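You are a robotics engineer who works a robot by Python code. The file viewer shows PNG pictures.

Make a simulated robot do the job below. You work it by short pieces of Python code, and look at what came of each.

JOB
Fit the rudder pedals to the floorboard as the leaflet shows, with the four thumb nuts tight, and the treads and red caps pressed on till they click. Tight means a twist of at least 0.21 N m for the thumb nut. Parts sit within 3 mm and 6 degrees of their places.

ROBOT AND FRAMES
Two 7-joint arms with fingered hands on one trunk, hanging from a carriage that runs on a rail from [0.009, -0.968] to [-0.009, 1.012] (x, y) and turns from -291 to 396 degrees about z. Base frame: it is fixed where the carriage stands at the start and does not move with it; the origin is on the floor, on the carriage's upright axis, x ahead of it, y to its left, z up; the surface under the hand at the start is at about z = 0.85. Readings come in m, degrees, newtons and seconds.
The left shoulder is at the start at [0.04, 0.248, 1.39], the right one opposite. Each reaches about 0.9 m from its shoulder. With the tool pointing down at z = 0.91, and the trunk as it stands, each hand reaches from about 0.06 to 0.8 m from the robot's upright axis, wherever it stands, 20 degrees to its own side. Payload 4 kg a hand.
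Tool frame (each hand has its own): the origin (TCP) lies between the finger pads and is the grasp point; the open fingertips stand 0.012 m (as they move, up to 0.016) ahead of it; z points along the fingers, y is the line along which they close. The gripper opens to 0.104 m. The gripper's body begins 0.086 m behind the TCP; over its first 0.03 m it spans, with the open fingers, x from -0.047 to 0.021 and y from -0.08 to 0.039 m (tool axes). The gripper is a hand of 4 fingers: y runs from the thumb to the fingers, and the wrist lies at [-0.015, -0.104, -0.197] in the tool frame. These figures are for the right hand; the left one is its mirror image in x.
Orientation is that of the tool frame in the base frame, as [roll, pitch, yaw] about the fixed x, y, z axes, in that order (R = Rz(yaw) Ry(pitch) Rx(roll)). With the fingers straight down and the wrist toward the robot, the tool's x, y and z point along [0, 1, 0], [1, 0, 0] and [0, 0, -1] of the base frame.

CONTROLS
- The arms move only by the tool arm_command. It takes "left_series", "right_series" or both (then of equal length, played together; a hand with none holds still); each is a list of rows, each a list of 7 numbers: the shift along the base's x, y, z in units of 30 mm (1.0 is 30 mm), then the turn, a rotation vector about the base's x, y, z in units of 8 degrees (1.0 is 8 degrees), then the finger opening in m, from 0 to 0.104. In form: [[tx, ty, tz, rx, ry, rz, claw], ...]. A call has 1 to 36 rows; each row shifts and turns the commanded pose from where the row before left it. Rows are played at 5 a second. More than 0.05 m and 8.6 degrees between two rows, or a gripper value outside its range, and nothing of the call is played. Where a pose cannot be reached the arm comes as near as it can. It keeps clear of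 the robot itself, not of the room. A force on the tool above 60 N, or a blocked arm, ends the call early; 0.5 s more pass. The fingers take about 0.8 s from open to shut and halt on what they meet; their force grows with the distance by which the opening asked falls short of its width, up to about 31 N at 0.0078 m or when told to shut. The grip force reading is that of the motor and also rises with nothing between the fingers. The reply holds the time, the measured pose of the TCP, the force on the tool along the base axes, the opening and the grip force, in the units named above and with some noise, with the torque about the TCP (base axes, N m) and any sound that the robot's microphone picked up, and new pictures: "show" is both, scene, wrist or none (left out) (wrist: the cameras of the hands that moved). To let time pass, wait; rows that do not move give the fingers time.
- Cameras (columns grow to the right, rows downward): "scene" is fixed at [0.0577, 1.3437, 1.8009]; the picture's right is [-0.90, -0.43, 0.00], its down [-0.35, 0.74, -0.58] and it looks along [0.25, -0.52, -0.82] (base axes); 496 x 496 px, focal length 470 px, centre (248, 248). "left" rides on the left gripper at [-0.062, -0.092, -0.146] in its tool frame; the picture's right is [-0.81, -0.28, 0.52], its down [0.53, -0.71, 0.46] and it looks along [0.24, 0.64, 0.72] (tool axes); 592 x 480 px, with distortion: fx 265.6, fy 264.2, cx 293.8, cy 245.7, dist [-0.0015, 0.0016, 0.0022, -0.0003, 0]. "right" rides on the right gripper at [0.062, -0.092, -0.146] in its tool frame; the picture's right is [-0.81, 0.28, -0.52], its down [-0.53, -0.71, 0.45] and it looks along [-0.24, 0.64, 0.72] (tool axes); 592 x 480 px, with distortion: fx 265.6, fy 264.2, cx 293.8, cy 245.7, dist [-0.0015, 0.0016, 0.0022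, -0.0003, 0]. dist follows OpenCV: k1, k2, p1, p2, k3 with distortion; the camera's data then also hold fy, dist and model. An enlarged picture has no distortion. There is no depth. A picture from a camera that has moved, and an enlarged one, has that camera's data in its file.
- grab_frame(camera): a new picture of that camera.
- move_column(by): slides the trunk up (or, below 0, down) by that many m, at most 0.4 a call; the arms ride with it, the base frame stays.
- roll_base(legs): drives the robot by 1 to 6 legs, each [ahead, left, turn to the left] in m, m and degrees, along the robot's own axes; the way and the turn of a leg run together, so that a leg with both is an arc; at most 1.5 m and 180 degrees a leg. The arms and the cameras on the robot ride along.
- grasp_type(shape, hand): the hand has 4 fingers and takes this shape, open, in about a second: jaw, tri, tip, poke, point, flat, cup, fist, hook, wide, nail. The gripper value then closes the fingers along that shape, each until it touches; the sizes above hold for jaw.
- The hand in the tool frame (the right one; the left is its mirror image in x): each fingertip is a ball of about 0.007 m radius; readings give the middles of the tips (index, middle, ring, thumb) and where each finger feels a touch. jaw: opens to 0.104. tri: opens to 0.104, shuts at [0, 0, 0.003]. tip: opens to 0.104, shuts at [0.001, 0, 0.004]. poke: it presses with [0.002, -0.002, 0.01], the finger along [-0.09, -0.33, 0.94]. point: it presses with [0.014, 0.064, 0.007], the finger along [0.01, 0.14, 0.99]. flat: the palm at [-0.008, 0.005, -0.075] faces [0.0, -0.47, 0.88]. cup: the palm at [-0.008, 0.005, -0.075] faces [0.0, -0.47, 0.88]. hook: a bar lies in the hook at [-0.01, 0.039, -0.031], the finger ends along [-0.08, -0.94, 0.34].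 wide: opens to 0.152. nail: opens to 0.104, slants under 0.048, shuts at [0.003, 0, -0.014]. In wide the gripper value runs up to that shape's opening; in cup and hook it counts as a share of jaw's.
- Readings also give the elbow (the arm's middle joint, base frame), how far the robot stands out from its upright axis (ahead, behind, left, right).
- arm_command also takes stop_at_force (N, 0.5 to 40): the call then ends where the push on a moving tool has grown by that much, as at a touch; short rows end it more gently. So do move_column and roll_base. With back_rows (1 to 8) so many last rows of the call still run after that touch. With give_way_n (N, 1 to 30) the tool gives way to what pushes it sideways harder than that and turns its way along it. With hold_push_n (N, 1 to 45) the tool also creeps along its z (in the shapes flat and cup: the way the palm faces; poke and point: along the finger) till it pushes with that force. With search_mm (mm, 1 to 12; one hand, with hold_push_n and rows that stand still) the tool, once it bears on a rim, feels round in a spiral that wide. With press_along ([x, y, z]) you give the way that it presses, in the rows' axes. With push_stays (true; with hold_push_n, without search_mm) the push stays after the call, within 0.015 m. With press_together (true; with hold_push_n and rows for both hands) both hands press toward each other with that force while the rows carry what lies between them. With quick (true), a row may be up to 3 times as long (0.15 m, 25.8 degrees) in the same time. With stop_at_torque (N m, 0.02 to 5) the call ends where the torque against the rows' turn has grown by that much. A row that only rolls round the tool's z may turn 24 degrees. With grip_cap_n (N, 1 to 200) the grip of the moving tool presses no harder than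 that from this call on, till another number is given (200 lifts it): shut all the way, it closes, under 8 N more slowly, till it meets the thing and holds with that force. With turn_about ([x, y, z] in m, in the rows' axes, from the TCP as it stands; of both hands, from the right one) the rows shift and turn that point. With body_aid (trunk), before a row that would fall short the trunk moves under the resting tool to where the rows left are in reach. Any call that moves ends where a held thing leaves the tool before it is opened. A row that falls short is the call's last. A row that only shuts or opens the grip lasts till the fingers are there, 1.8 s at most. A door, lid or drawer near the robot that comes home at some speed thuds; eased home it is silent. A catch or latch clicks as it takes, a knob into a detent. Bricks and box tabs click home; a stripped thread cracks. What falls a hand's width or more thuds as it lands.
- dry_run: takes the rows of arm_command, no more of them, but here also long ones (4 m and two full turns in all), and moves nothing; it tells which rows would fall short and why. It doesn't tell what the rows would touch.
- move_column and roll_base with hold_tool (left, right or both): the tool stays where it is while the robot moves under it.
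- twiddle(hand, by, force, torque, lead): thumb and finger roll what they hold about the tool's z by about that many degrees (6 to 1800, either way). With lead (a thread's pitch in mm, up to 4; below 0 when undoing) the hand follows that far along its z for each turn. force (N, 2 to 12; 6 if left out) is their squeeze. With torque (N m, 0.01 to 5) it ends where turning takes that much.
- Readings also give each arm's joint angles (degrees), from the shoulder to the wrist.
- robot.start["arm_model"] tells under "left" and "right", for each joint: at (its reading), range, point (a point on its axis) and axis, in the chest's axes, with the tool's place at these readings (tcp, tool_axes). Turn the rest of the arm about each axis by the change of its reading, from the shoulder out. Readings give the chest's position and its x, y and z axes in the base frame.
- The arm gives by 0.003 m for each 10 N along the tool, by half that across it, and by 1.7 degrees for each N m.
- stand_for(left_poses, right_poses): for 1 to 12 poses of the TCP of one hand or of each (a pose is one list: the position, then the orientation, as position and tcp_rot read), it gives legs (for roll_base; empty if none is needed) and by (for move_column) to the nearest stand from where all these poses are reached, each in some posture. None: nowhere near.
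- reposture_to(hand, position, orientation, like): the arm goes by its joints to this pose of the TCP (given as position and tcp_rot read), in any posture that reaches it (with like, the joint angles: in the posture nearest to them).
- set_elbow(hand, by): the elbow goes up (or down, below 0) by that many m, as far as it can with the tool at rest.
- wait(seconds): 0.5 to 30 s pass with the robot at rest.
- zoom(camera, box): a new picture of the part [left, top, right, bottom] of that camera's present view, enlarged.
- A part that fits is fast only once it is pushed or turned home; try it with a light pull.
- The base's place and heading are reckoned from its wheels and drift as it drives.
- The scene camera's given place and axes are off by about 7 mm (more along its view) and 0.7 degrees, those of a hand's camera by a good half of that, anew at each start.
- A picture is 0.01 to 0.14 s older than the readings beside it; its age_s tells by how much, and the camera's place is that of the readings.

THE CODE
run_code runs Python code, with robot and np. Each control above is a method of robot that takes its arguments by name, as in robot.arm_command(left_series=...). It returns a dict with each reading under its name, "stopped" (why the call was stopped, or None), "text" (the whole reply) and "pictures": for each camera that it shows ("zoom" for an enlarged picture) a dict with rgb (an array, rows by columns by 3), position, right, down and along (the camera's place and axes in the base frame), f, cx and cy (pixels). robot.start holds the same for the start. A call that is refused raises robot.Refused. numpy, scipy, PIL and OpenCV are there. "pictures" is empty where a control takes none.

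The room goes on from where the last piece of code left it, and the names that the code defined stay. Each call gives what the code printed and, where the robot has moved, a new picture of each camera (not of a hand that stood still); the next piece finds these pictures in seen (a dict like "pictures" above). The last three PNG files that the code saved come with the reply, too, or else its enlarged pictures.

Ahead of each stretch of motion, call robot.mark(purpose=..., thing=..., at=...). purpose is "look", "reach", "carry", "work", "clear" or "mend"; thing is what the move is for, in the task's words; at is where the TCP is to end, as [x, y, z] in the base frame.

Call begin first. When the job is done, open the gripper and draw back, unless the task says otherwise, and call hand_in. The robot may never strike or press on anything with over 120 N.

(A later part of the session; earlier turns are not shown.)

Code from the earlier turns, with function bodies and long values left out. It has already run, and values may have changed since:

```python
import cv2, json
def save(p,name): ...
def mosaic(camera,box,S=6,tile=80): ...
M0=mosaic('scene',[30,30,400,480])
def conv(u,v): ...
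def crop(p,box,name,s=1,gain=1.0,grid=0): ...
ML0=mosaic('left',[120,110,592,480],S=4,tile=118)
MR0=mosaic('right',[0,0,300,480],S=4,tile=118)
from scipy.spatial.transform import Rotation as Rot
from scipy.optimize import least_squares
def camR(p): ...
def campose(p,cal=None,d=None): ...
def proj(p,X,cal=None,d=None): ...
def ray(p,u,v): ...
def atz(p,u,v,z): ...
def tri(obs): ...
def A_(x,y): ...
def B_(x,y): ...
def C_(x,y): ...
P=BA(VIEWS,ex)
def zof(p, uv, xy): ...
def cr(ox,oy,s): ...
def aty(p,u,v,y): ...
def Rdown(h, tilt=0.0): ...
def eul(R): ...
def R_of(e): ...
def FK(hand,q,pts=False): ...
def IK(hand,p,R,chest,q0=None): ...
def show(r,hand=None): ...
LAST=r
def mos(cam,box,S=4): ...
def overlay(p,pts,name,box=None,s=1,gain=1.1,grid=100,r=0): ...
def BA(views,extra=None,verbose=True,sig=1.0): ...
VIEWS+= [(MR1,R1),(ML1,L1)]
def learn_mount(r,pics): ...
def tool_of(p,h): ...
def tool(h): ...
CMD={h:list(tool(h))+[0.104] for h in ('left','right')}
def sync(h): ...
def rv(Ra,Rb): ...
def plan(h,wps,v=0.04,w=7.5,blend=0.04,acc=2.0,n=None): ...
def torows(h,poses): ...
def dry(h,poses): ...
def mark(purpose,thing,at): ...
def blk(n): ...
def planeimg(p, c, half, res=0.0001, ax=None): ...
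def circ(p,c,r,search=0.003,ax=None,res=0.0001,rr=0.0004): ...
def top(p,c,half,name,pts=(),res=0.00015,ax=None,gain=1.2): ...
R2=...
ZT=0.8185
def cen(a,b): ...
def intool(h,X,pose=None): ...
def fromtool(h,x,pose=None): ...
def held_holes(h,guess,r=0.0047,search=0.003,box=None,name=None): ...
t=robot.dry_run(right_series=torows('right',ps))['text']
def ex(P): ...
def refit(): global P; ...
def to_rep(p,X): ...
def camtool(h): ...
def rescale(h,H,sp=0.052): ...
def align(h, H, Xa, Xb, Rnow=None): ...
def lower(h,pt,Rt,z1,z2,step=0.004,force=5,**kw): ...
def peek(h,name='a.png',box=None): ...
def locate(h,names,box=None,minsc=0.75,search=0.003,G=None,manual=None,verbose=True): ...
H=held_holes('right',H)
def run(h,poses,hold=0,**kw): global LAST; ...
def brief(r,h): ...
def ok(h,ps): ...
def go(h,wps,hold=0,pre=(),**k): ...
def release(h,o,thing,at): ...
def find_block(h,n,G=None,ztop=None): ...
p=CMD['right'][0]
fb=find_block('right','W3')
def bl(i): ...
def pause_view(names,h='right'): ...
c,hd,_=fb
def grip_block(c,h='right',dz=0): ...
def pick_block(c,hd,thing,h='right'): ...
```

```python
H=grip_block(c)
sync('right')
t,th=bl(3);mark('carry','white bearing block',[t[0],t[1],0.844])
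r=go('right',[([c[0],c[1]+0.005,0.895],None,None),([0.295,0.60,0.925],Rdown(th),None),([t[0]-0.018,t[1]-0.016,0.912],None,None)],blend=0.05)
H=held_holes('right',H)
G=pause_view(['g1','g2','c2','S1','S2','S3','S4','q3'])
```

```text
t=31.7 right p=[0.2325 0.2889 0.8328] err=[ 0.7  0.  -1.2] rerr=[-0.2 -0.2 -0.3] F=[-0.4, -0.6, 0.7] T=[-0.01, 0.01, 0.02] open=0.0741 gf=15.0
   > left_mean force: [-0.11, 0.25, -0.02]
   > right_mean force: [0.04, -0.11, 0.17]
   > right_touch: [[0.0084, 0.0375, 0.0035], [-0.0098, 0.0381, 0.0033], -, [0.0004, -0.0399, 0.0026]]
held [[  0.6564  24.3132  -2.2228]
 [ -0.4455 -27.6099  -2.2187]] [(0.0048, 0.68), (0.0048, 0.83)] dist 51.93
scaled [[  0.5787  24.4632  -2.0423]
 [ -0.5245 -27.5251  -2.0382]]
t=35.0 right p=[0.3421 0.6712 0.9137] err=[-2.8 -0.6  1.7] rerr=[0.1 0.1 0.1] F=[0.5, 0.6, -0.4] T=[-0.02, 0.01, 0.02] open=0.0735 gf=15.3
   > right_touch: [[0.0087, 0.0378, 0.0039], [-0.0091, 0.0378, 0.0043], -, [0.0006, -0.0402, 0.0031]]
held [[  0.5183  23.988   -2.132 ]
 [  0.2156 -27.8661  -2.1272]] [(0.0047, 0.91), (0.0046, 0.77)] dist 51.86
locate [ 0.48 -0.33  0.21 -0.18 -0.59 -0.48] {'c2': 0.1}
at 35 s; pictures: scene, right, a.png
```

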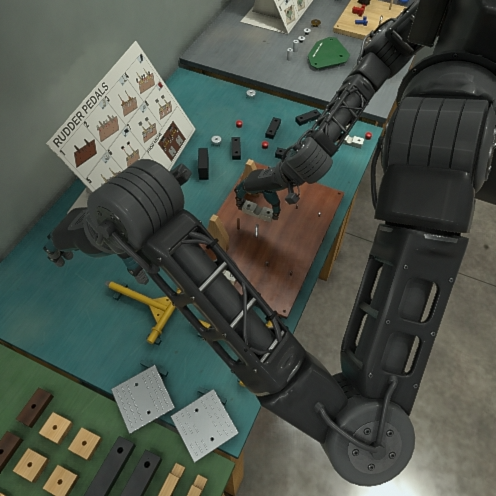

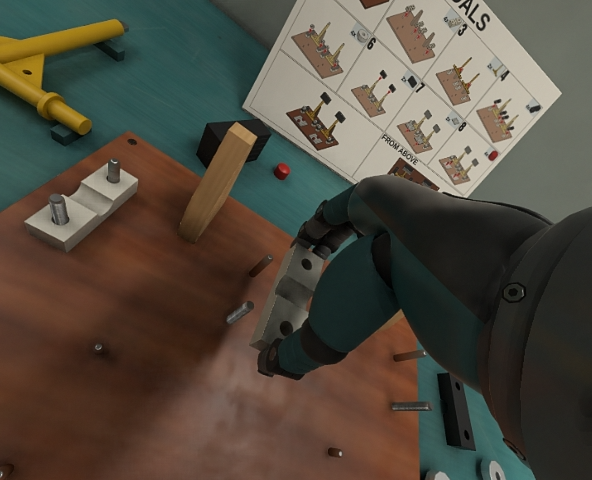

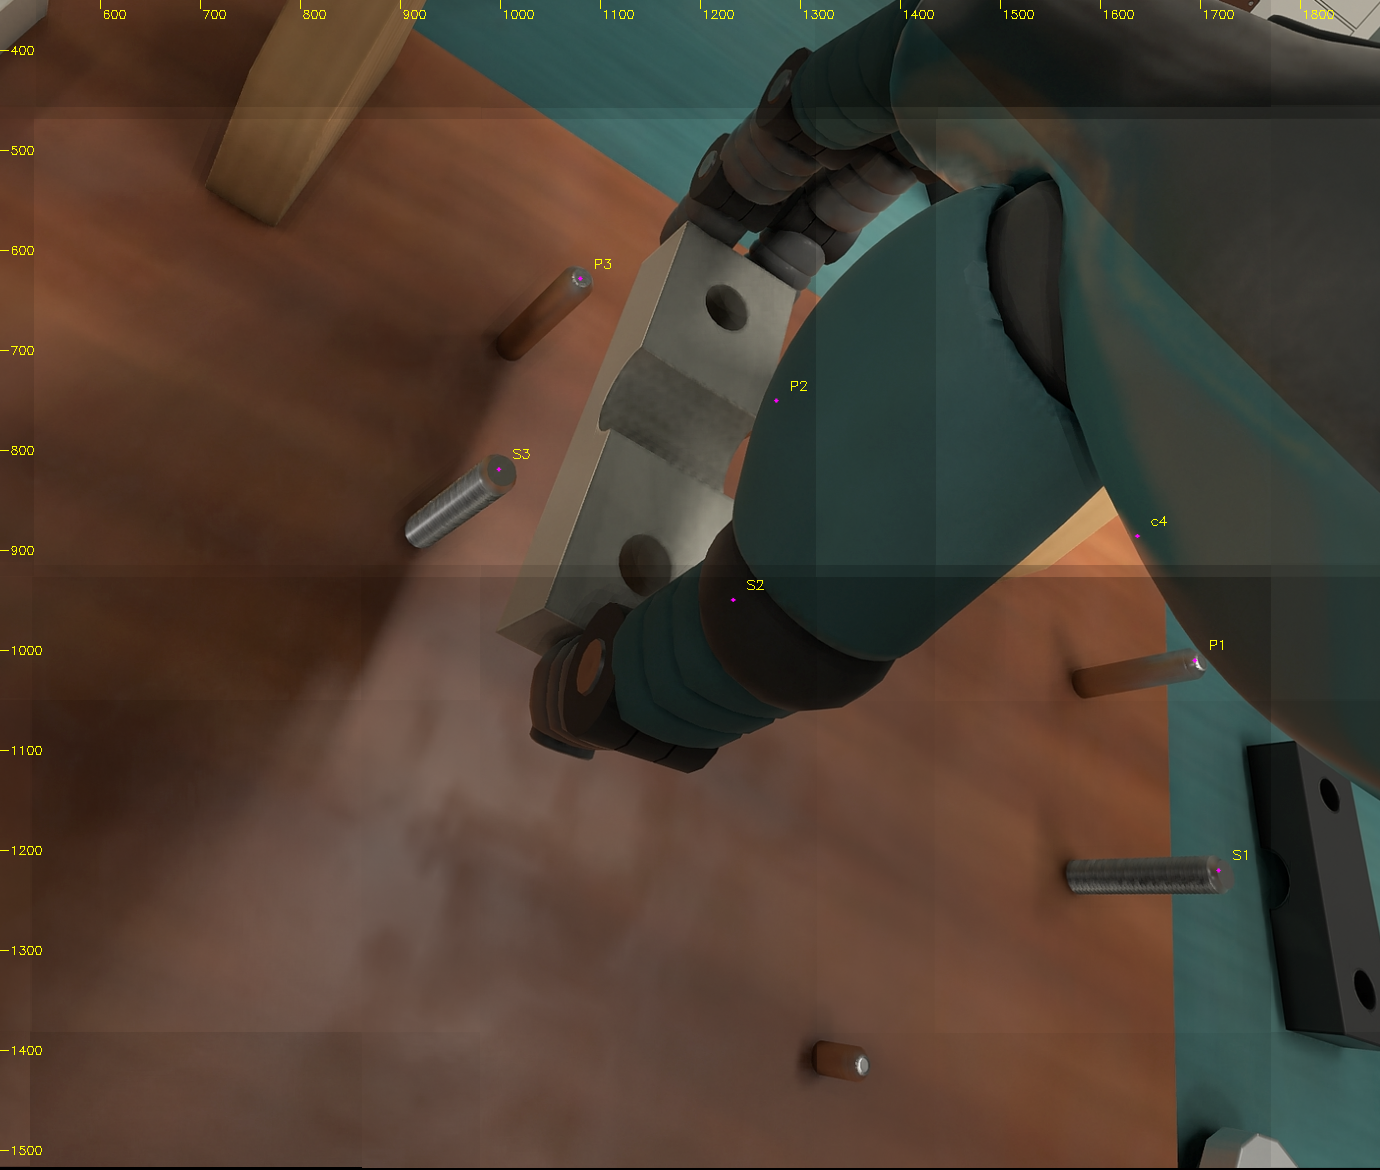

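```python
def addview(G,man,origin=(500,350),h='right'):
    o={n:(u+origin[0],v+origin[1]) for n,(u,v) in man.items()}
    o.update({n:tuple(v) for n,v in G.get('obs',{}).items() if n not in o})
    G['ps']=0.001;VIEWS.append((G,o))
    locate(h,[],G=G,manual={n:np.array(v,float) for n,v in o.items() if n in P})
def place_block(G,i,H,zseat,h='right',force=9,zcontact=0.8885):
    sync(h);o=CMD[h][2]
    Xa,Xb=to_rep(G,P['P%d'%i]),to_rep(G,P['S%d'%i]);pt,Rt,hd=align(h,H,Xa,Xb);print('target',pt,hd)
    r=go(h,[([pt[0],pt[1],0.904],Rt,None),([pt[0],pt[1],zcontact+0.006],None,None)],v=0.015,blend=0.008)
    zs=list(np.arange(zcontact+0.003,zcontact-0.009,-0.002));zs+=list(np.linspace(zs[-1],zseat-0.002,int((zs[-1]-zseat)/0.0048)+2)[1:])
    r=run(h,[(np.array([pt[0],pt[1],z]),Rt,o) for z in zs],stop_at_force=force)
    peek(h);return r
addview(G,dict(P3=(581,277),S3=(501,469),S1=(1223,875),q1=(863,1065)))
r=place_block(G,3,H,0.8435)
```

```text
locate [ 0.51 -0.62 -0.96  0.9  -2.63  1.03] {'P3': 1.2, 'S3': 1.3, 'S1': 1.5, 'c2': 0.8}
target [0.3637 0.6878 0.8703] -0.3748767294457063
t=36.4 right p=[0.3664 0.6882 0.8929] err=[ 2.7  0.4 -1.6] rerr=[-0.4 -0.1 -0. ] F=[-0.7, -0.1, -0.4] T=[-0.03, 0.0, 0.03] open=0.0727 gf=14.7
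   > right_touch: [[0.009, 0.0377, 0.0044], [-0.0097, 0.0381, 0.0039], -, [0.0003, -0.0401, 0.0025]]
t=40.2 right p=[0.3674 0.6873 0.844 ] err=[ 3.7 -0.5 -0. ] rerr=[-0.2 -0.4 -0.1] F=[-1.5, -0.6, 2.4] T=[-0.01, -0.07, -0.02] open=0.0714 gf=15.3
   > right_touch: [[0.0082, 0.0367, 0.0045], [-0.0081, 0.0377, 0.0047], -, [0.0001, -0.0411, 0.0029]]
   > stopped in row 15 (right hand): the force on the tool changed by as much as was asked; the commanded pose now lies on the row's line, as far along as the tool got
at 40 s; pictures: scene, right, a.png
```

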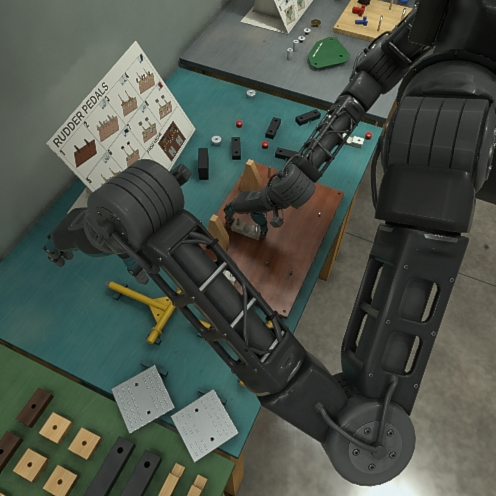

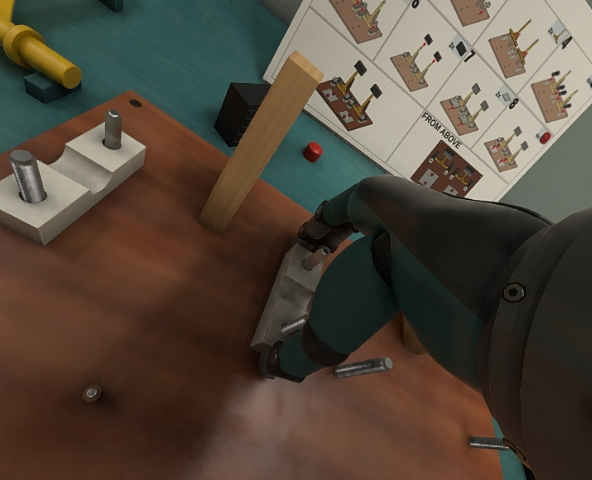

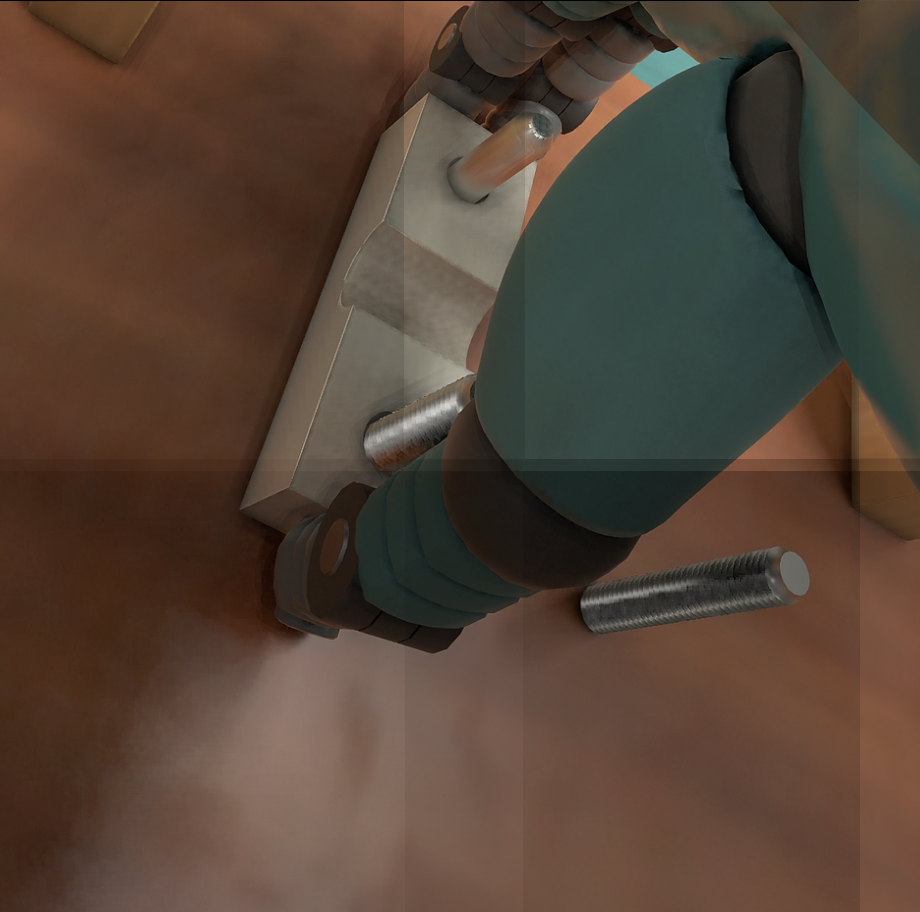

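```python
def half(h,g=0.5):
    p,R=tool(h);c_=CMD[h];c_[0]=c_[0]+g*(p-c_[0]);c_[1]=Rot.from_rotvec(rv(c_[1],R)*g).as_matrix()@c_[1]
def next_block(n,thing,prev,zup=0.915):
    p=CMD['right'][0]
    release('right',0.094,prev,[p[0],p[1],zup]);half('right',0.8)
    c,hd=blk(n)
    mark('reach',thing,[c[0],c[1],0.834])
    wp=[([p[0],p[1],zup],None,None)]
    if p[1]>0.55: wp.append(([0.29,p[1]-0.03,zup+0.01],None,None))
    wp+=[([c[0]+0.01,c[1]+0.03,0.915],Rdown(hd),None),([c[0],c[1],0.868],None,None)]
    go('right',wp,blend=0.04,hold=1)
    return find_block('right',n)
fb=next_block('W2','white bearing block','white bearing block');print(fb)
```

```text
t=41.5 right p=[0.3649 0.6867 0.8437] err=[ 1.2 -1.1 -0.3] rerr=[-0.2 -0.3 -0.1] F=[0.1, 0.7, 0.1] T=[0.02, -0.02, 0.0] open=0.0932 gf=0.0
   > left_mean force: [0.15, 0.03, 0.18]
   > right_mean force: [-0.01, -0.18, 1.06]
t=45.5 right p=[0.2346 0.2437 0.8693] err=[2.4 2.8 1.3] rerr=[ 0.3  0.1 -0. ] F=[0.2, 1.2, 0.1] T=[0.01, -0.01, 0.0] open=0.0927 gf=0.2
W2 (array([0.2592, 0.2438, 0.835 ]), 0.0047, 0.71) (array([0.2072, 0.2408, 0.835 ]), 0.0048, 0.7) dist 52.1 shift [1.2 0.4] [0.8 2.4]
(array([0.2332, 0.2423, 0.835 ]), np.float64(3.354456834024164), False)
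at 46 s; pictures: scene, right, a.png
```

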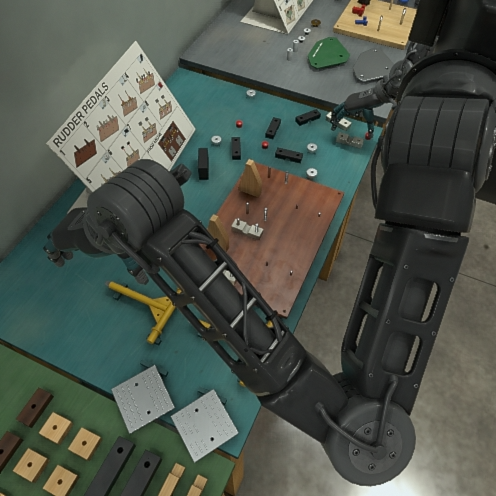

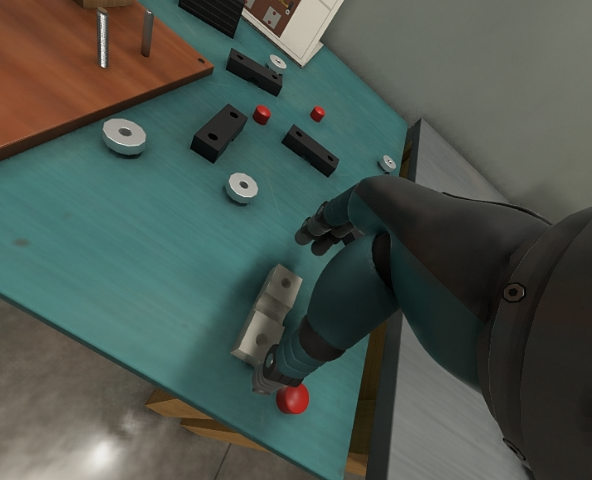

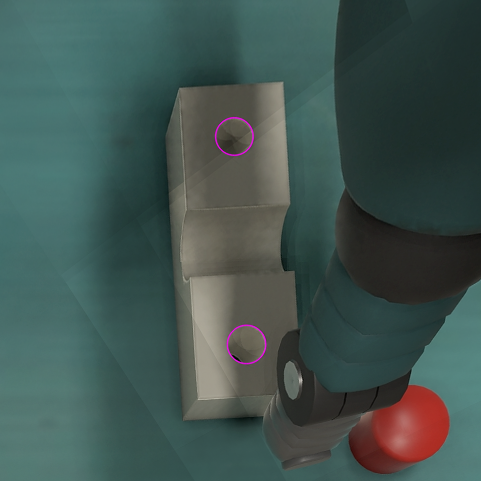

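```python
R2.pop('W2b',None)
def pick_block(c,hd,thing,h='right'):
    half(h,0.7);mark('reach',thing,[c[0],c[1],0.834])
    z0=CMD[h][0][2]
    r=go(h,[([c[0],c[1],z0-0.012],Rdown(hd),None),([c[0],c[1],0.834],None,None)],v=0.02,blend=0.01)
    if r['stopped'] or abs(r[h+'_force'][2])>5: raise RuntimeError('touch')
    return grip_block(c,h)
def carry_block(c,i,thing,H,zs=0.844,zp=0.912):
    half('right',0.5)
    t,th=bl(i);mark('carry',thing,[t[0],t[1],zs])
    wp=[([c[0],c[1]+0.005,0.895],None,None)]
    if i>1: wp.append(([0.295,t[1]-0.075,0.925],Rdown(th),None))
    wp.append(([t[0]-0.018,t[1]-0.016,zp],Rdown(th),None))
    r=go('right',wp,blend=0.05,hold=2);print(r['chest position'],r['right_position'])
    H=held_holes('right',H)
    G=pause_view(['g1','g2','c2','c4','q3'])
    return H,G
print(LAST['chest position'])
c,hd,_=fb
H=pick_block(c,hd,'white bearing block');print(LAST['chest position'])
H,G=carry_block(c,2,'white bearing block',H)
```

```text
[-0.0051, 0.6629, 1.4507]
t=46.8 right p=[0.2339 0.2406 0.8341] err=[ 0.7 -1.7  0.1] rerr=[-0.1 -0.2 -0.1] F=[0.2, 0.4, -1.0] T=[-0.02, 0.01, -0.06] open=0.0927 gf=0.0
t=48.3 right p=[0.234  0.2404 0.8341] err=[ 0.8 -1.9  0.1] rerr=[-0.2 -0.2 -0.1] F=[0.1, -0.7, 0.0] T=[-0.01, -0.01, -0.02] open=0.0723 gf=15.1
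   > left_mean force: [0.07, -0.01, 0.29]
   > right_mean force: [-0.07, -0.07, 0.14]
   > right_touch: [[0.0079, 0.0402, 0.004], [-0.0084, 0.0395, 0.0032], -, [-0.0001, -0.0375, 0.0034]]
held [[  0.4276  26.5234  -0.8788]
 [  0.145  -25.7931  -0.8788]] [(0.0048, 0.7), (0.0048, 0.75)] dist 52.32
scaled [[  0.8046  25.7857  -1.7579]
 [  0.5237 -26.2136  -1.7579]]
[-0.0051, 0.6629, 1.4506]
t=51.7 right p=[0.3429 0.6159 0.9116] err=[-2.3  0.3 -0.4] rerr=[-0.1  0.1  0.1] F=[0.4, 0.8, -0.2] T=[-0.01, 0.05, 0.03] open=0.0723 gf=15.3
   > left_mean force: [0.31, -0.07, 0.67]
   > right_mean force: [-0.19, 0.39, -0.57]
   > right_touch: [[0.0075, 0.04, 0.0038], [-0.0086, 0.0407, 0.004], -, [0.0001, -0.038, 0.0034]]
[-0.0051, 0.6629, 1.4506] [0.345, 0.6171, 0.9127]
held [[  0.6168  25.8545  -1.3176]
 [  0.5351 -26.3029  -1.3179]] [(0.0046, 0.88), (0.0046, 0.85)] dist 52.16
no landmarks
at 52 s; pictures: scene, right, a.png
```

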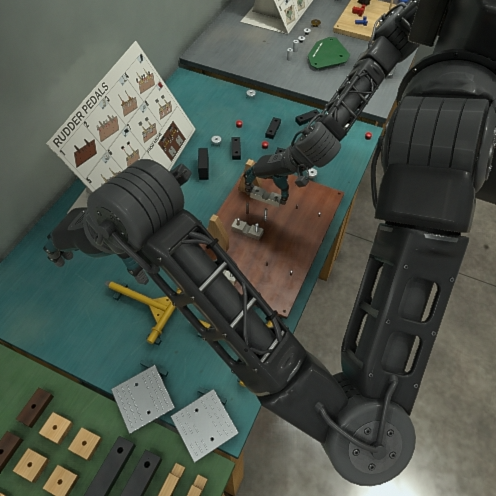

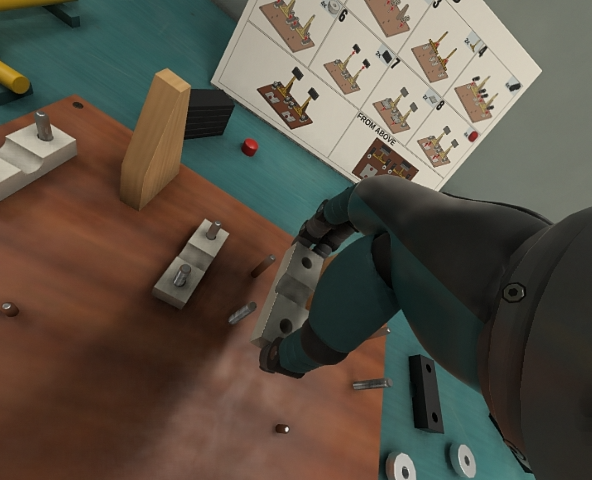

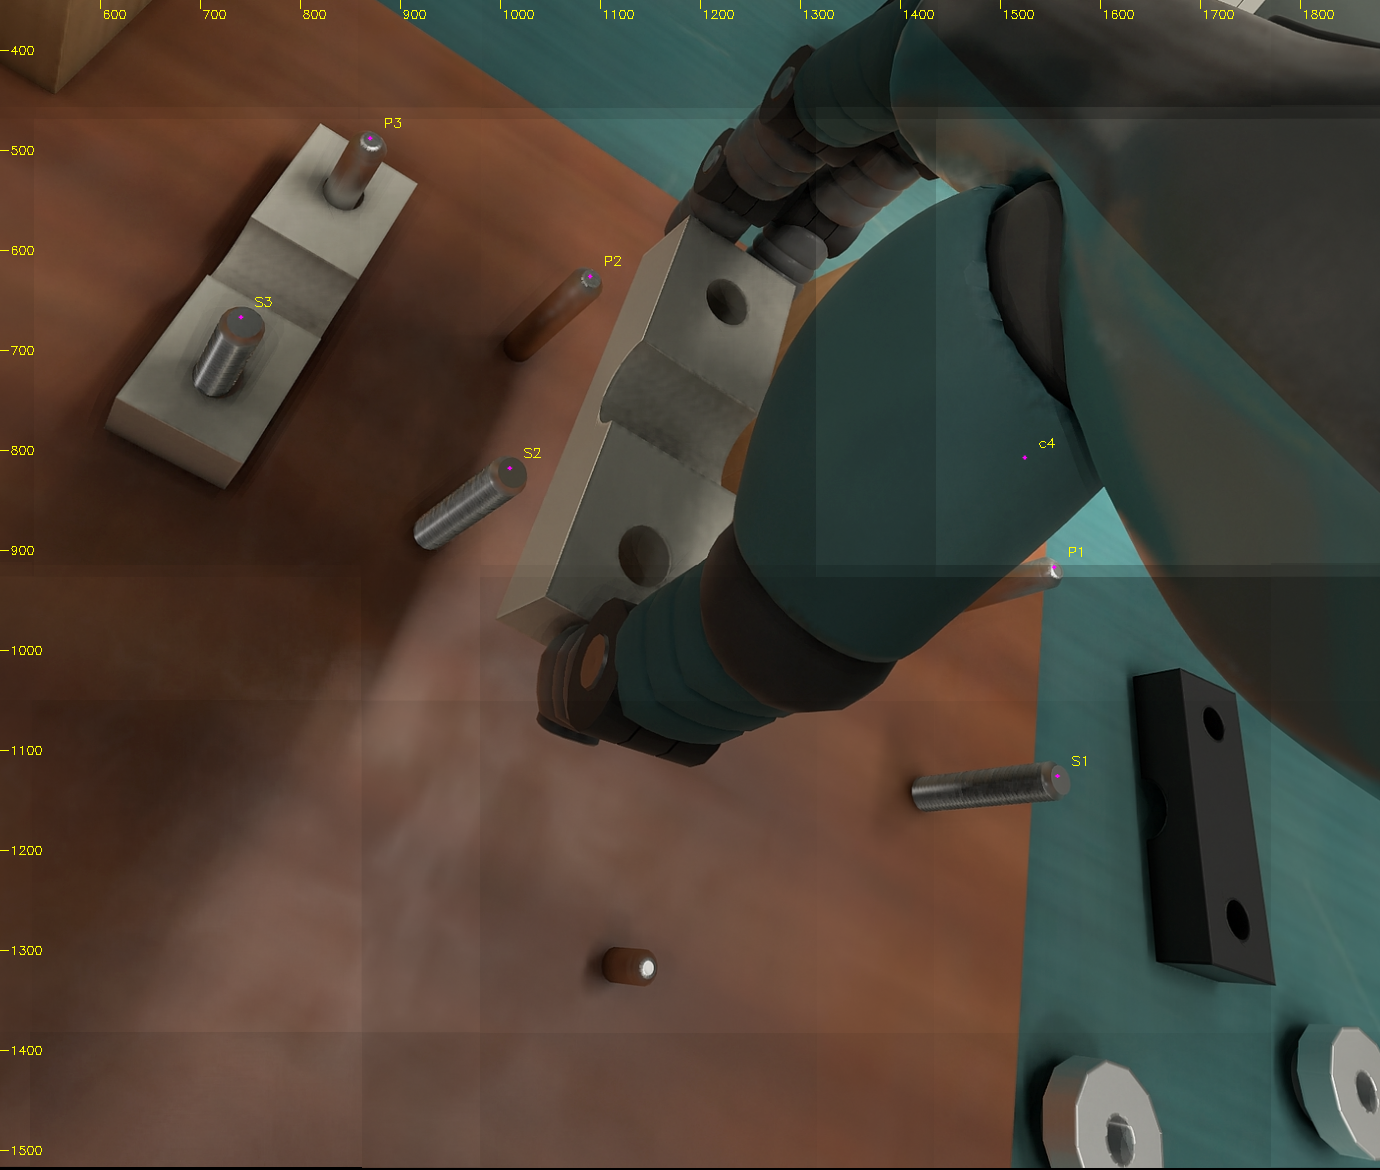

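```python
def true_tool(G,h):
    p,R=tool_of(G,h);d=G['d'];Rd=Rot.from_rotvec(d[3:]).as_matrix();t=campose(G)[1]
    return t+Rd@(p-(t-d[:3])),Rd@R
def fuse(G,h,g=0.7):
    p,R=true_tool(G,h);c_=CMD[h];print('true-cmd',np.round((p-c_[0])*1000,1),np.round(np.degrees(rv(c_[1],R)),2),'read-cmd',np.round((LAST[h+'_position']-c_[0])*1000,1))
    c_[0]=c_[0]+g*(p-c_[0]);c_[1]=Rot.from_rotvec(rv(c_[1],R)*g).as_matrix()@c_[1]
def place_block(G,i,H,zseat,h='right',force=9,zcontact=0.8885):
    fuse(G,h);o=CMD[h][2]
    pt,Rt,hd=align(h,H,P['P%d'%i],P['S%d'%i]);print('target',pt,hd)
    r=go(h,[([pt[0],pt[1],0.904],Rt,None),([pt[0],pt[1],zcontact+0.006],None,None)],v=0.015,blend=0.008)
    zs=list(np.arange(zcontact+0.003,zcontact-0.009,-0.002));zs+=list(np.linspace(zs[-1],zseat-0.002,int((zs[-1]-zseat)/0.0048)+2)[1:])
    r=run(h,[(np.array([pt[0],pt[1],z]),Rt,o) for z in zs],stop_at_force=force)
    peek(h);return r
def brief(r,h):
    p,R=tool(h);c=CMD[h]
    print(f"t={r['time']} {h} cmd={c[0]} cam-cmd={np.round((p-c[0])*1000,1)} read-cmd={np.round((r[h+'_position']-c[0])*1000,1)} rerr={np.round(np.degrees(rv(c[1],R)),1)} F={r[h+'_force']} T={r[h+'_torque']} open={r[h+'_opening']} gf={r[h+'_gripper_force']}")
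    std=('time','left_','right_','trunk travel','robot x','stands out','chest ','left joints','right joints')
    for l in r['text'].split('\n'):
        if l.strip() and (not l.startswith(std) or 'touch' in l or 'sound' in l or 'feel' in l or (h+'_mean' in l)): print('   >',l)
def half(h,g=0.5):
    p,R=tool(h);p=(p+np.array(LAST[h+'_position']))/2;c_=CMD[h];c_[0]=c_[0]+g*(p-c_[0]);c_[1]=Rot.from_rotvec(rv(c_[1],R)*g).as_matrix()@c_[1]
addview(G,dict(P3=(371,141),S3=(243,322),P2=(591,279),S2=(513,473),S1=(1060,780),q1=(648,968),K4a=(1214,723),K4b=(1238,919)))
r=place_block(G,2,H,0.8445)
```

```text
locate [ 0.69  1.02 -0.33 -0.78 -0.37 -0.93] {'P3': 0.6, 'S3': 0.5, 'P2': 1.1, 'S2': 1.1, 'S1': 0.3, 'K4a': 0.4, 'K4b': 0.2}
true-cmd [-1.6  1.1 -0.7] [-0.14  0.13  0.03] read-cmd [-0.2  1.4  0.7]
target [0.3635 0.6311 0.8704] -0.03492934239123146
t=53.1 right cmd=[0.3635 0.6311 0.8945] cam-cmd=[-0.3 -1.9  0.9] read-cmd=[ 0.7 -2.4  1.4] rerr=[-0.1  0.1  0.1] F=[0.2, 0.5, -0.9] T=[-0.02, 0.0, 0.03] open=0.0724 gf=15.0
   > right_touch: [[0.0077, 0.04, 0.0039], [-0.009, 0.04, 0.0039], -, [-0.0003, -0.0379, 0.0033]]
t=54.7 right cmd=[0.3635 0.6311 0.8894] cam-cmd=[ 1.6 -2.3 -0. ] read-cmd=[ 1.4 -1.7  1.4] rerr=[-0.   0.2  0.3] F=[-1.0, -0.9, 4.1] T=[-0.01, 0.12, 0.02] open=0.072 gf=15.1
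   > right_touch: [[0.0078, 0.039, 0.0044], [-0.0093, 0.0404, 0.0041], -, [-0.0005, -0.0379, 0.0029]]
   > stopped in row 5 (right hand): the force on the tool changed by as much as was asked; the commanded pose now lies on the row's line, as far along as the tool got
at 55 s; pictures: scene, right, a.png
```

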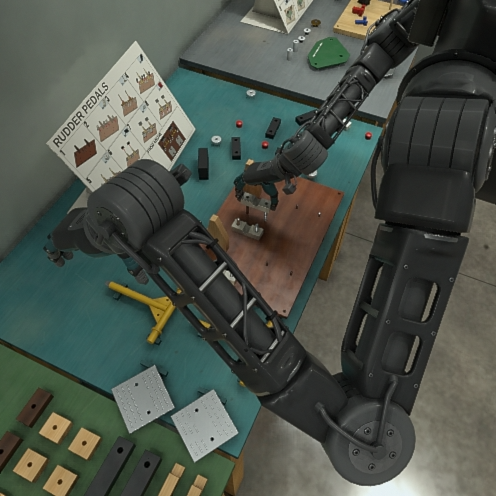

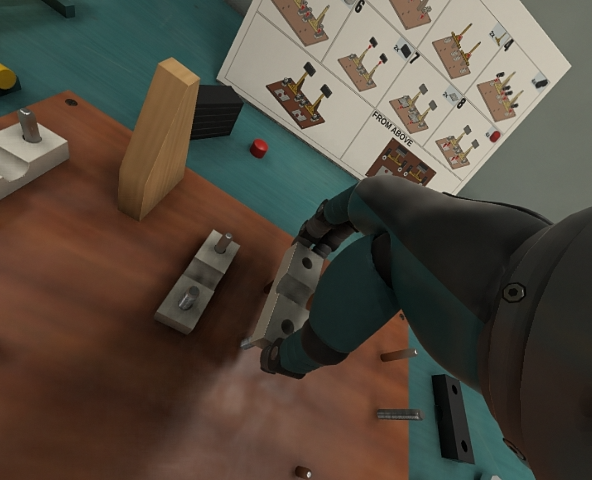

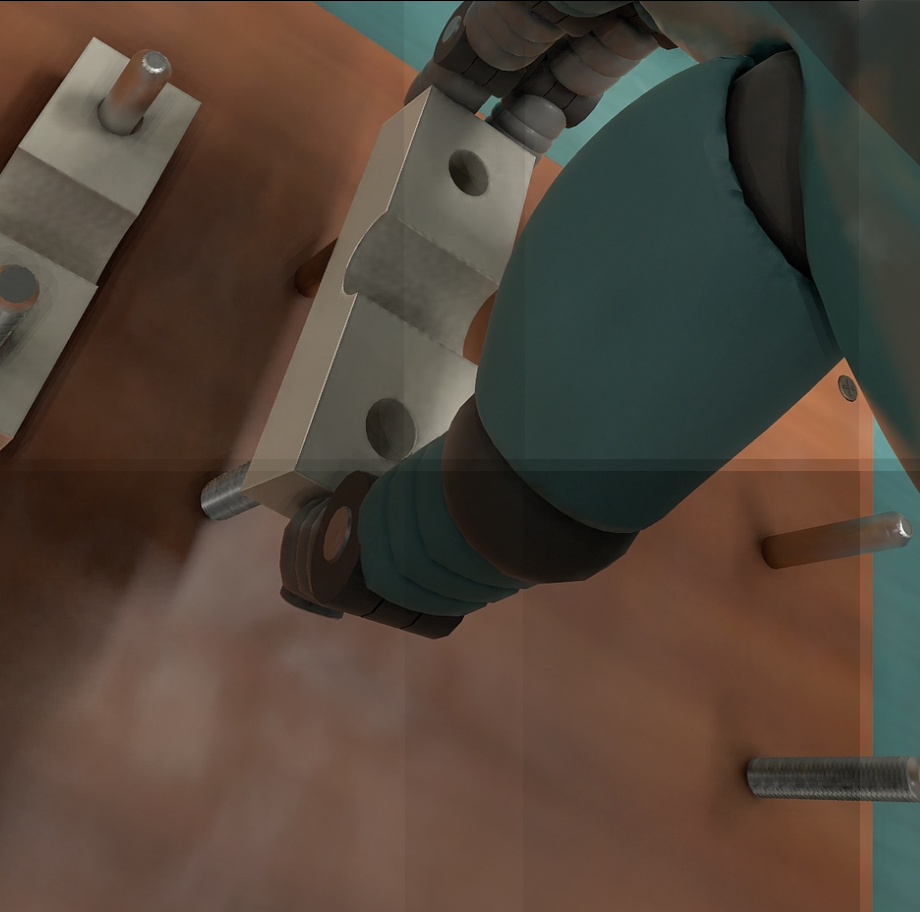

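```python
def gray(im):
    g=np.log(im.astype(np.float32).mean(2)+12);return g
def locate2(h,names=None,G=None,box=None,search=0.004,manual=None,verbose=True,minsc=0.72):
    G=G or mos(h,box or ([0,60,530,480] if h=='right' else [62,60,592,480]))
    G['d']=np.zeros(6);Hh,Ww=G['rgb'].shape[:2];t=campose(G)[1];obs={};sc={}
    for n in (names or LAND):
        if n not in P: continue
        X=P[n];q=(X-t)@campose(G)[0]
        if q[2]<0.05 or np.linalg.norm(X-t)>0.42: continue
        uv=proj(G,X)
        if not(30<uv[0]<Ww-30 and 30<uv[1]<Hh-30): continue
        v=(X-t)/np.linalg.norm(X-t);c_=[]
        for p,o in VIEWS:
            if n in o and p is not G:
                w=X-campose(p)[1];c_.append((np.degrees(np.arccos(np.clip(v@w/np.linalg.norm(w),-1,1)))+20*np.linalg.norm(w),p,o[n]))
        c_.sort(key=lambda a:a[0]);best=None
        im,XX=planeimg(G,X,0.005+search);g=gray(im)
        for a,p,uv0 in c_[:2]:
            if a>32: continue
            T=gray(planeimg(p,atz(p,*uv0,X[2]),0.005)[0]);yy,xx=np.mgrid[-50:51,-50:51]
            m=(np.hypot(xx,yy)<=(46 if n[0] in 'SNKc' else 38)).astype(np.float32)
            s=np.nan_to_num(cv2.matchTemplate(g,T[:101,:101],cv2.TM_CCOEFF_NORMED,mask=m[:T.shape[0],:T.shape[1]]),posinf=0,neginf=0);i,j=np.unravel_index(s.argmax(),s.shape)
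            if 0<i<s.shape[0]-1 and 0<j<s.shape[1]-1 and (best is None or s.max()>best[0]): best=(s.max(),XX[i+50,j+50])
        if best and best[0]>minsc: obs[n]=proj(G,best[1]);sc[n]=best[0]
    obs.update({n:np.array(v,float) for n,v in (manual or {}).items()})
    ns=list(obs)
    if len(ns)<2: print('too few landmarks',ns);G['obs']={};return G
    for it in range(3):
        X=np.array([P[n] for n in ns]);U=np.array([obs[n] for n in ns])
        f=lambda d:np.concatenate([(proj(G,X,None,d)-U).ravel()/0.8,d/np.array([.001]*3+[.002]*3)])
        s=least_squares(f,np.zeros(6),x_scale=0.001,loss='soft_l1');G['d']=s.x
        e=np.linalg.norm(proj(G,X)-U,axis=1)
        if e.max()<3.5 or len(ns)<=2 or it==2: break
        ns=[n for n,x in zip(ns,e) if x<max(3.5,e.max()*0.7)]
    G['obs']={n:obs[n] for n in ns}
    if verbose: print('locate',np.round(s.x*1000,1),{n:(round(float(v),1),round(float(sc.get(n,0)),2)) for n,v in zip(ns,e)})
    return G
LAND=['P1','P2','P3','P4','S1','S2','S3','S4','q1','q2','q3','q4','c1','c2','c3','c4','g1','g2','K4a','K4b','K1a','K1b','N2','N4']
refit()
G=locate2('right');H=held_holes('right',H)
err=fromtool('right',H,true_tool(G,'right'))-[P['P2'],P['S2']];print(err*1000)
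overlay(G,{n:P[n] for n in LAND if n in P},'a.png',s=0.6)
```

```text
drift [-0.0005 -0.0009 -0.0004]
0 scene rms 0.30 {} [ 0.  0.  0.  0.  0. -0.]
1 left rms 0.29 {} [ 0.2 -0.3  0.3 -0.5 -0.2 -0.2]
2 right rms 0.19 {} [-0.3  0.3 -0.2 -0.1  0.5  0.2]
3 right rms 0.27 {} [-0.7  0.4  0.1  0.3  0.3  1.6]
4 left rms 0.27 {} [-0.   0.2 -0.2  0.3  0.1  0.4]
5 right rms 0.19 {} [-0.3 -0.   0.5 -0.3  0.3 -0.4]
6 right rms 0.25 {} [ 0.2 -0.9 -0.  -0.1  0.1 -0.8]
7 right rms 0.56 {} [ 0.6 -0.5 -0.7  0.5 -0.9  0.5]
8 right rms 0.23 {} [ 0.3  0.8  0.1  0.1 -0.1 -0.7]
locate [-0.9  0.5  0.6  0.4  0.1 -1.1] {'P1': (1.0, 0.8), 'P3': (0.3, 0.95), 'S1': (1.7, 0.91), 'S3': (2.6, 0.8), 'c2': (1.0, 0.94), 'c4': (1.1, 0.92), 'K4a': (0.7, 0.97), 'K4b': (0.2, 0.97)}
held [[  0.1164  25.9523  -1.3177]
 [ -0.6663 -26.0082  -1.3185]] [(0.0046, 0.87), (0.0045, 0.81)] dist 51.97
[[ 0.8711 -2.2297 21.639 ]
 [ 0.8378 -2.8536 17.5387]]
at 55 s; pictures: a.png
```

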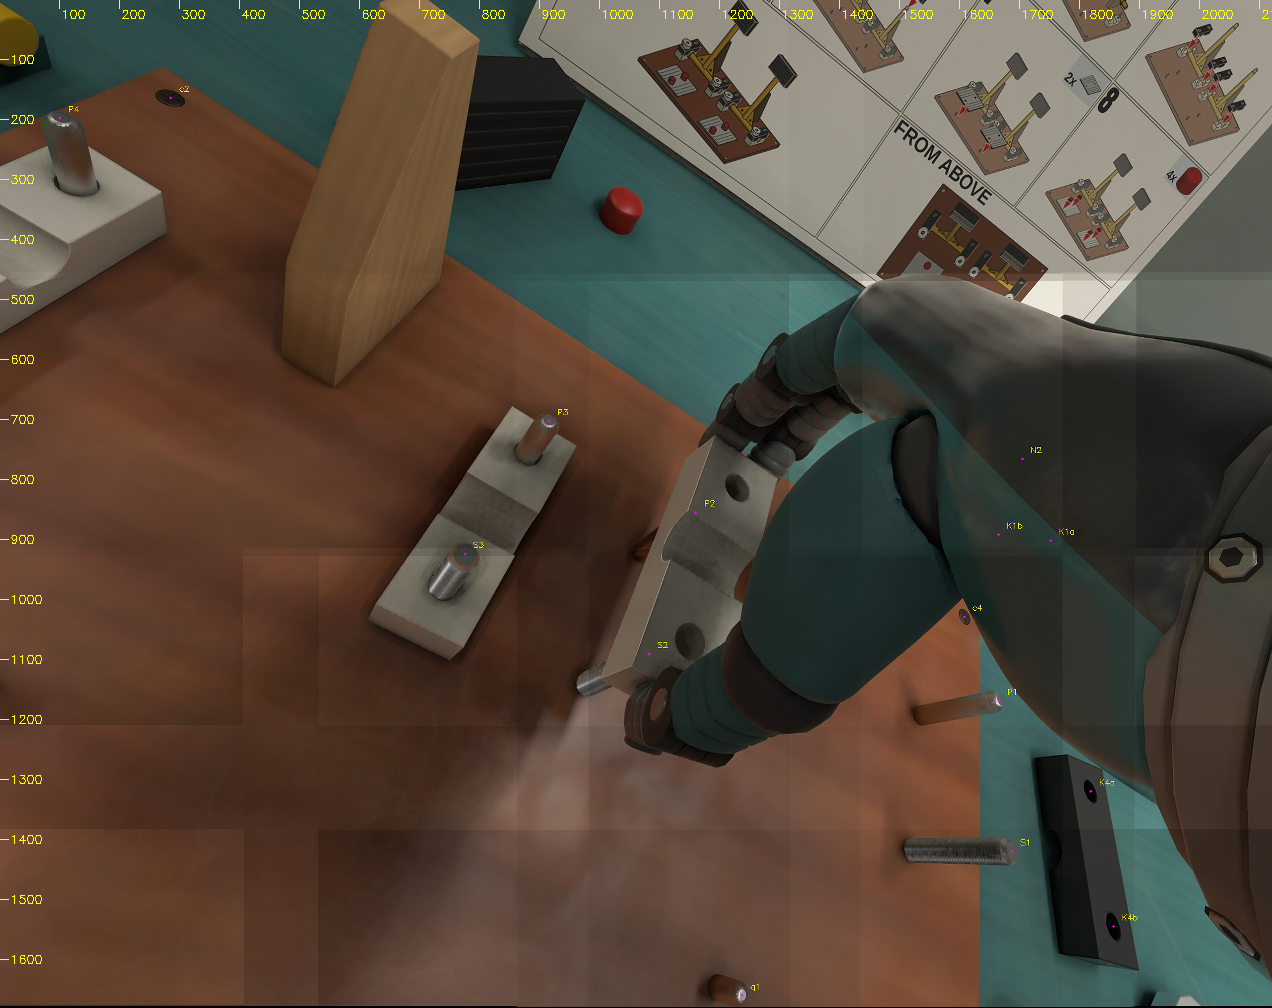

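```python
def descend(h,dxy,zcontact,zseat,force=9,up=0.0,R=None):
    p0,R0_,o=CMD[h];R0_=R0_ if R is None else R
    q=p0+[dxy[0],dxy[1],0]
    zs=[p0[2]+up if up else p0[2]-0.001]
    zs+=list(np.arange(zs[0]-0.002,zcontact-0.009,-0.002));zs+=list(np.linspace(zs[-1],zseat-0.002,int(max(0,zs[-1]-zseat)/0.0048)+2)[1:])
    zs=[z for z in zs if z>=zseat-0.00201]
    r=run(h,[(np.array([q[0],q[1],z]),R0_,o) for z in zs],stop_at_force=force);peek(h);return r
r=descend('right',[-0.0008,0.0022],0.889,0.8445,up=0.0015)
```

```text
t=57.8 right cmd=[0.3627 0.6333 0.8425] cam-cmd=[-0.1 -1.5  3.5] read-cmd=[ 0.6 -1.   4. ] rerr=[ 0.1 -0.   0.2] F=[-0.7, -0.3, 7.5] T=[-0.03, 0.02, -0.01] open=0.0719 gf=15.6
   > right_touch: [[0.008, 0.0391, 0.0032], [-0.0093, 0.0399, 0.0041], -, [0.0003, -0.0382, 0.0038]]
at 58 s; pictures: scene, right, a.png
```

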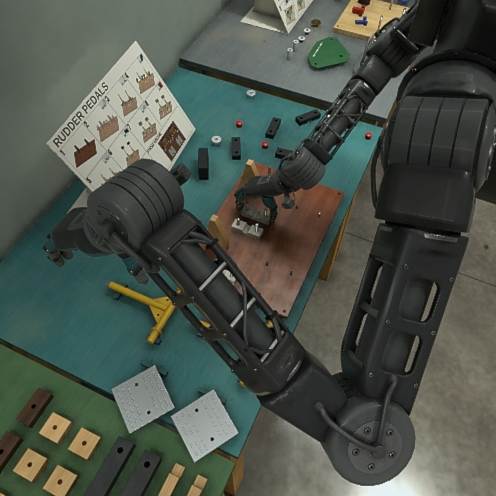

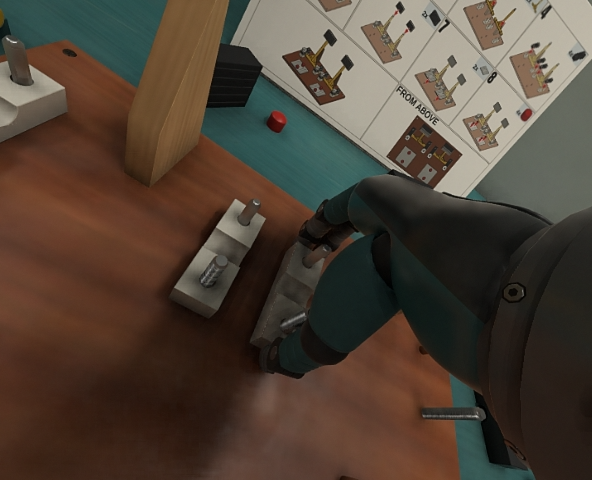

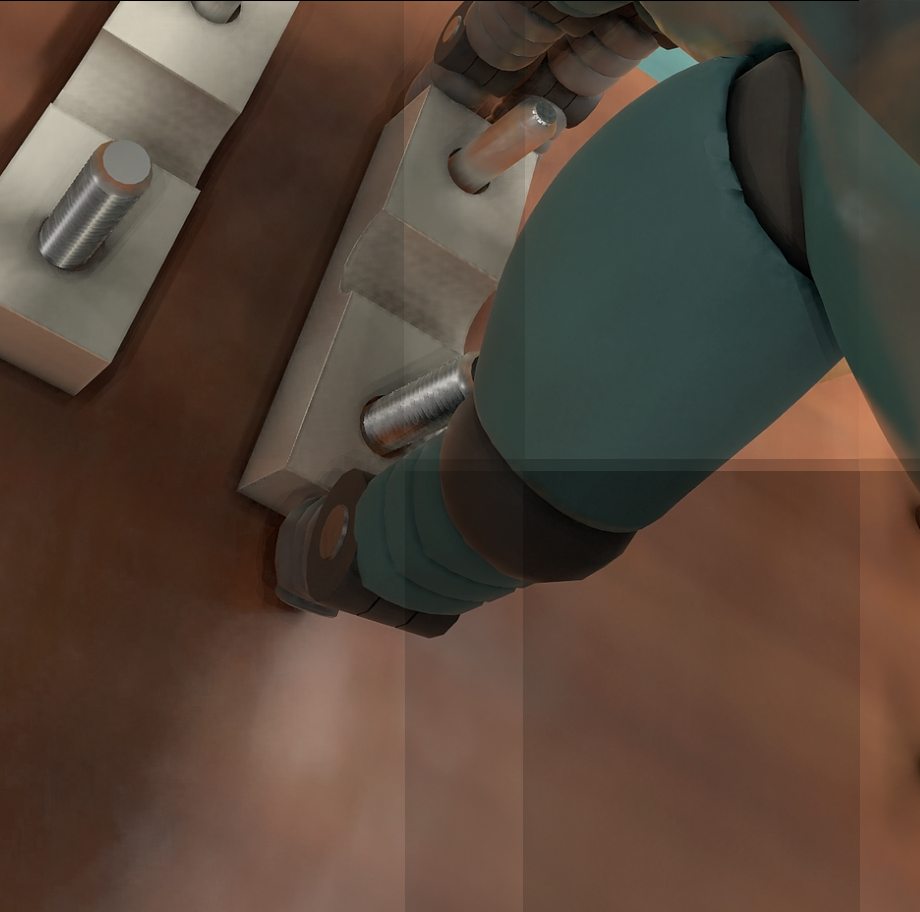

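```python
def find_block(h,n,G=None,ztop=None):
    G=G or mos(h,[120,170,400,450]);z=ztop or 0.835
    a,b=[circ(G,np.r_[P[n+k][:2],z],0.0047,0.005,rr=0.0001) for k in 'ab']
    print(n,a,b,'dist %.1f'%(1000*np.linalg.norm(a[0]-b[0])),'shift',(a[0]-P[n+'a'])[:2]*1000,(b[0]-P[n+'b'])[:2]*1000)
    top(G,(a[0]+b[0])/2,0.06,'a.png',[a[:2],b[:2]],res=0.00025,gain=1.5)
    return cen(a[0],b[0])+(min(a[2],b[2])>0.5 and abs(np.linalg.norm(a[0]-b[0])-0.052)<0.001,)
fb=next_block('W1','white bearing block','white bearing block');print(fb)
```

```text
t=59.9 right cmd=[0.3627 0.6333 0.8425] cam-cmd=[ 0.8 -2.   4.5] read-cmd=[ 0.5 -1.   4.4] rerr=[-0.1  0.   0.2] F=[0.3, -0.5, -0.1] T=[0.04, -0.03, 0.02] open=0.0966 gf=0.1
   > right_mean force: [0.35, -0.12, 0.38]
t=63.7 right cmd=[0.2916 0.1757 0.868 ] cam-cmd=[ 0.4 -0.6 -2.2] read-cmd=[ 1.1 -0.4 -2.9] rerr=[ 0.2 -0.   0. ] F=[-0.8, -0.1, -0.1] T=[-0.03, 0.01, 0.03] open=0.0958 gf=0.1
W1 (array([0.3174, 0.1685, 0.835 ]), 0.0046, 0.85) (array([0.2673, 0.1834, 0.835 ]), 0.0046, 0.77) dist 52.3 shift [0.9 0.3] [0.7 0.3]
(array([0.2924, 0.176 , 0.835 ]), np.float64(-16.52563441778172), np.True_)
at 64 s; pictures: scene, right, a.png
```

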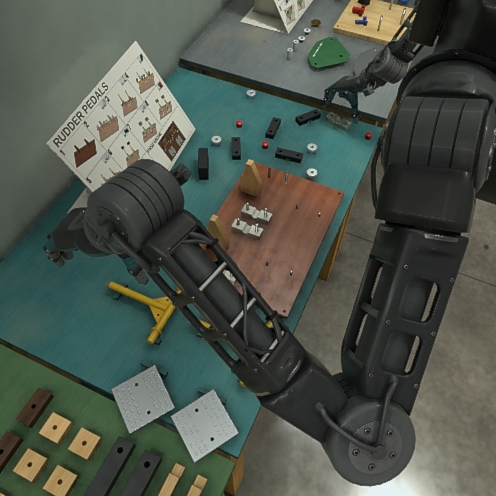

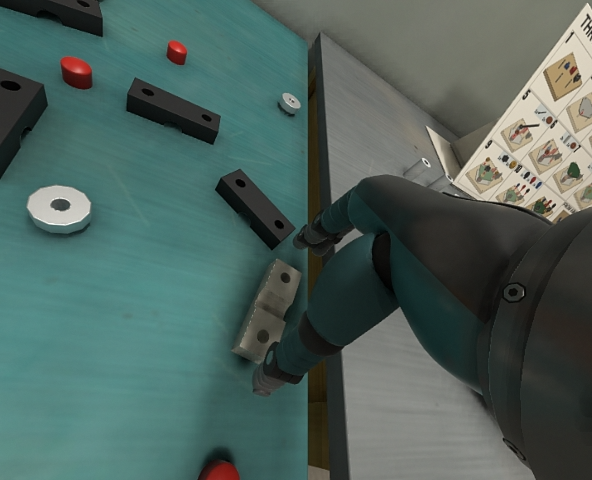

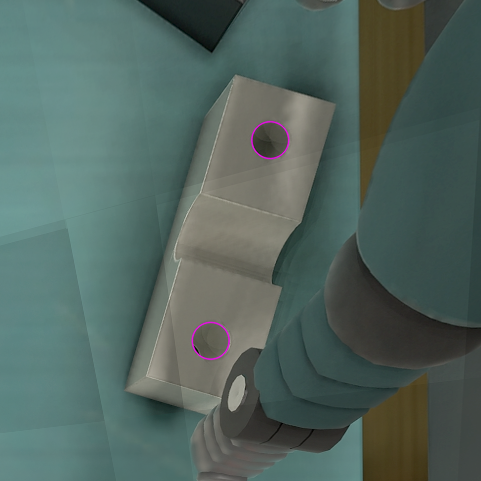

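```python
cr_=tri([(ML0,1161,33),(MR0,1090,631)]);print('grey corner',cr_)
print(atz(M0,*A_(1668,322),cr_[2]),atz(M0,*A_(500,0),cr_[2]))
g=seen['right'];g['cam']='right'
print(atz(g,331,400,cr_[2]),atz(g,322,150,cr_[2]),'own edge',atz(g,308,400,ZT))
```

```text
grey corner [0.8872 0.1264 0.8448]
[0.1566 0.1193 0.8448] [0.6231 0.1335 0.8448]
[0.2313 0.1328 0.8448] [0.4991 0.133  0.8448] own edge [0.232  0.1343 0.8185]
at 64 s; pictures: none, as the robot has not moved
```

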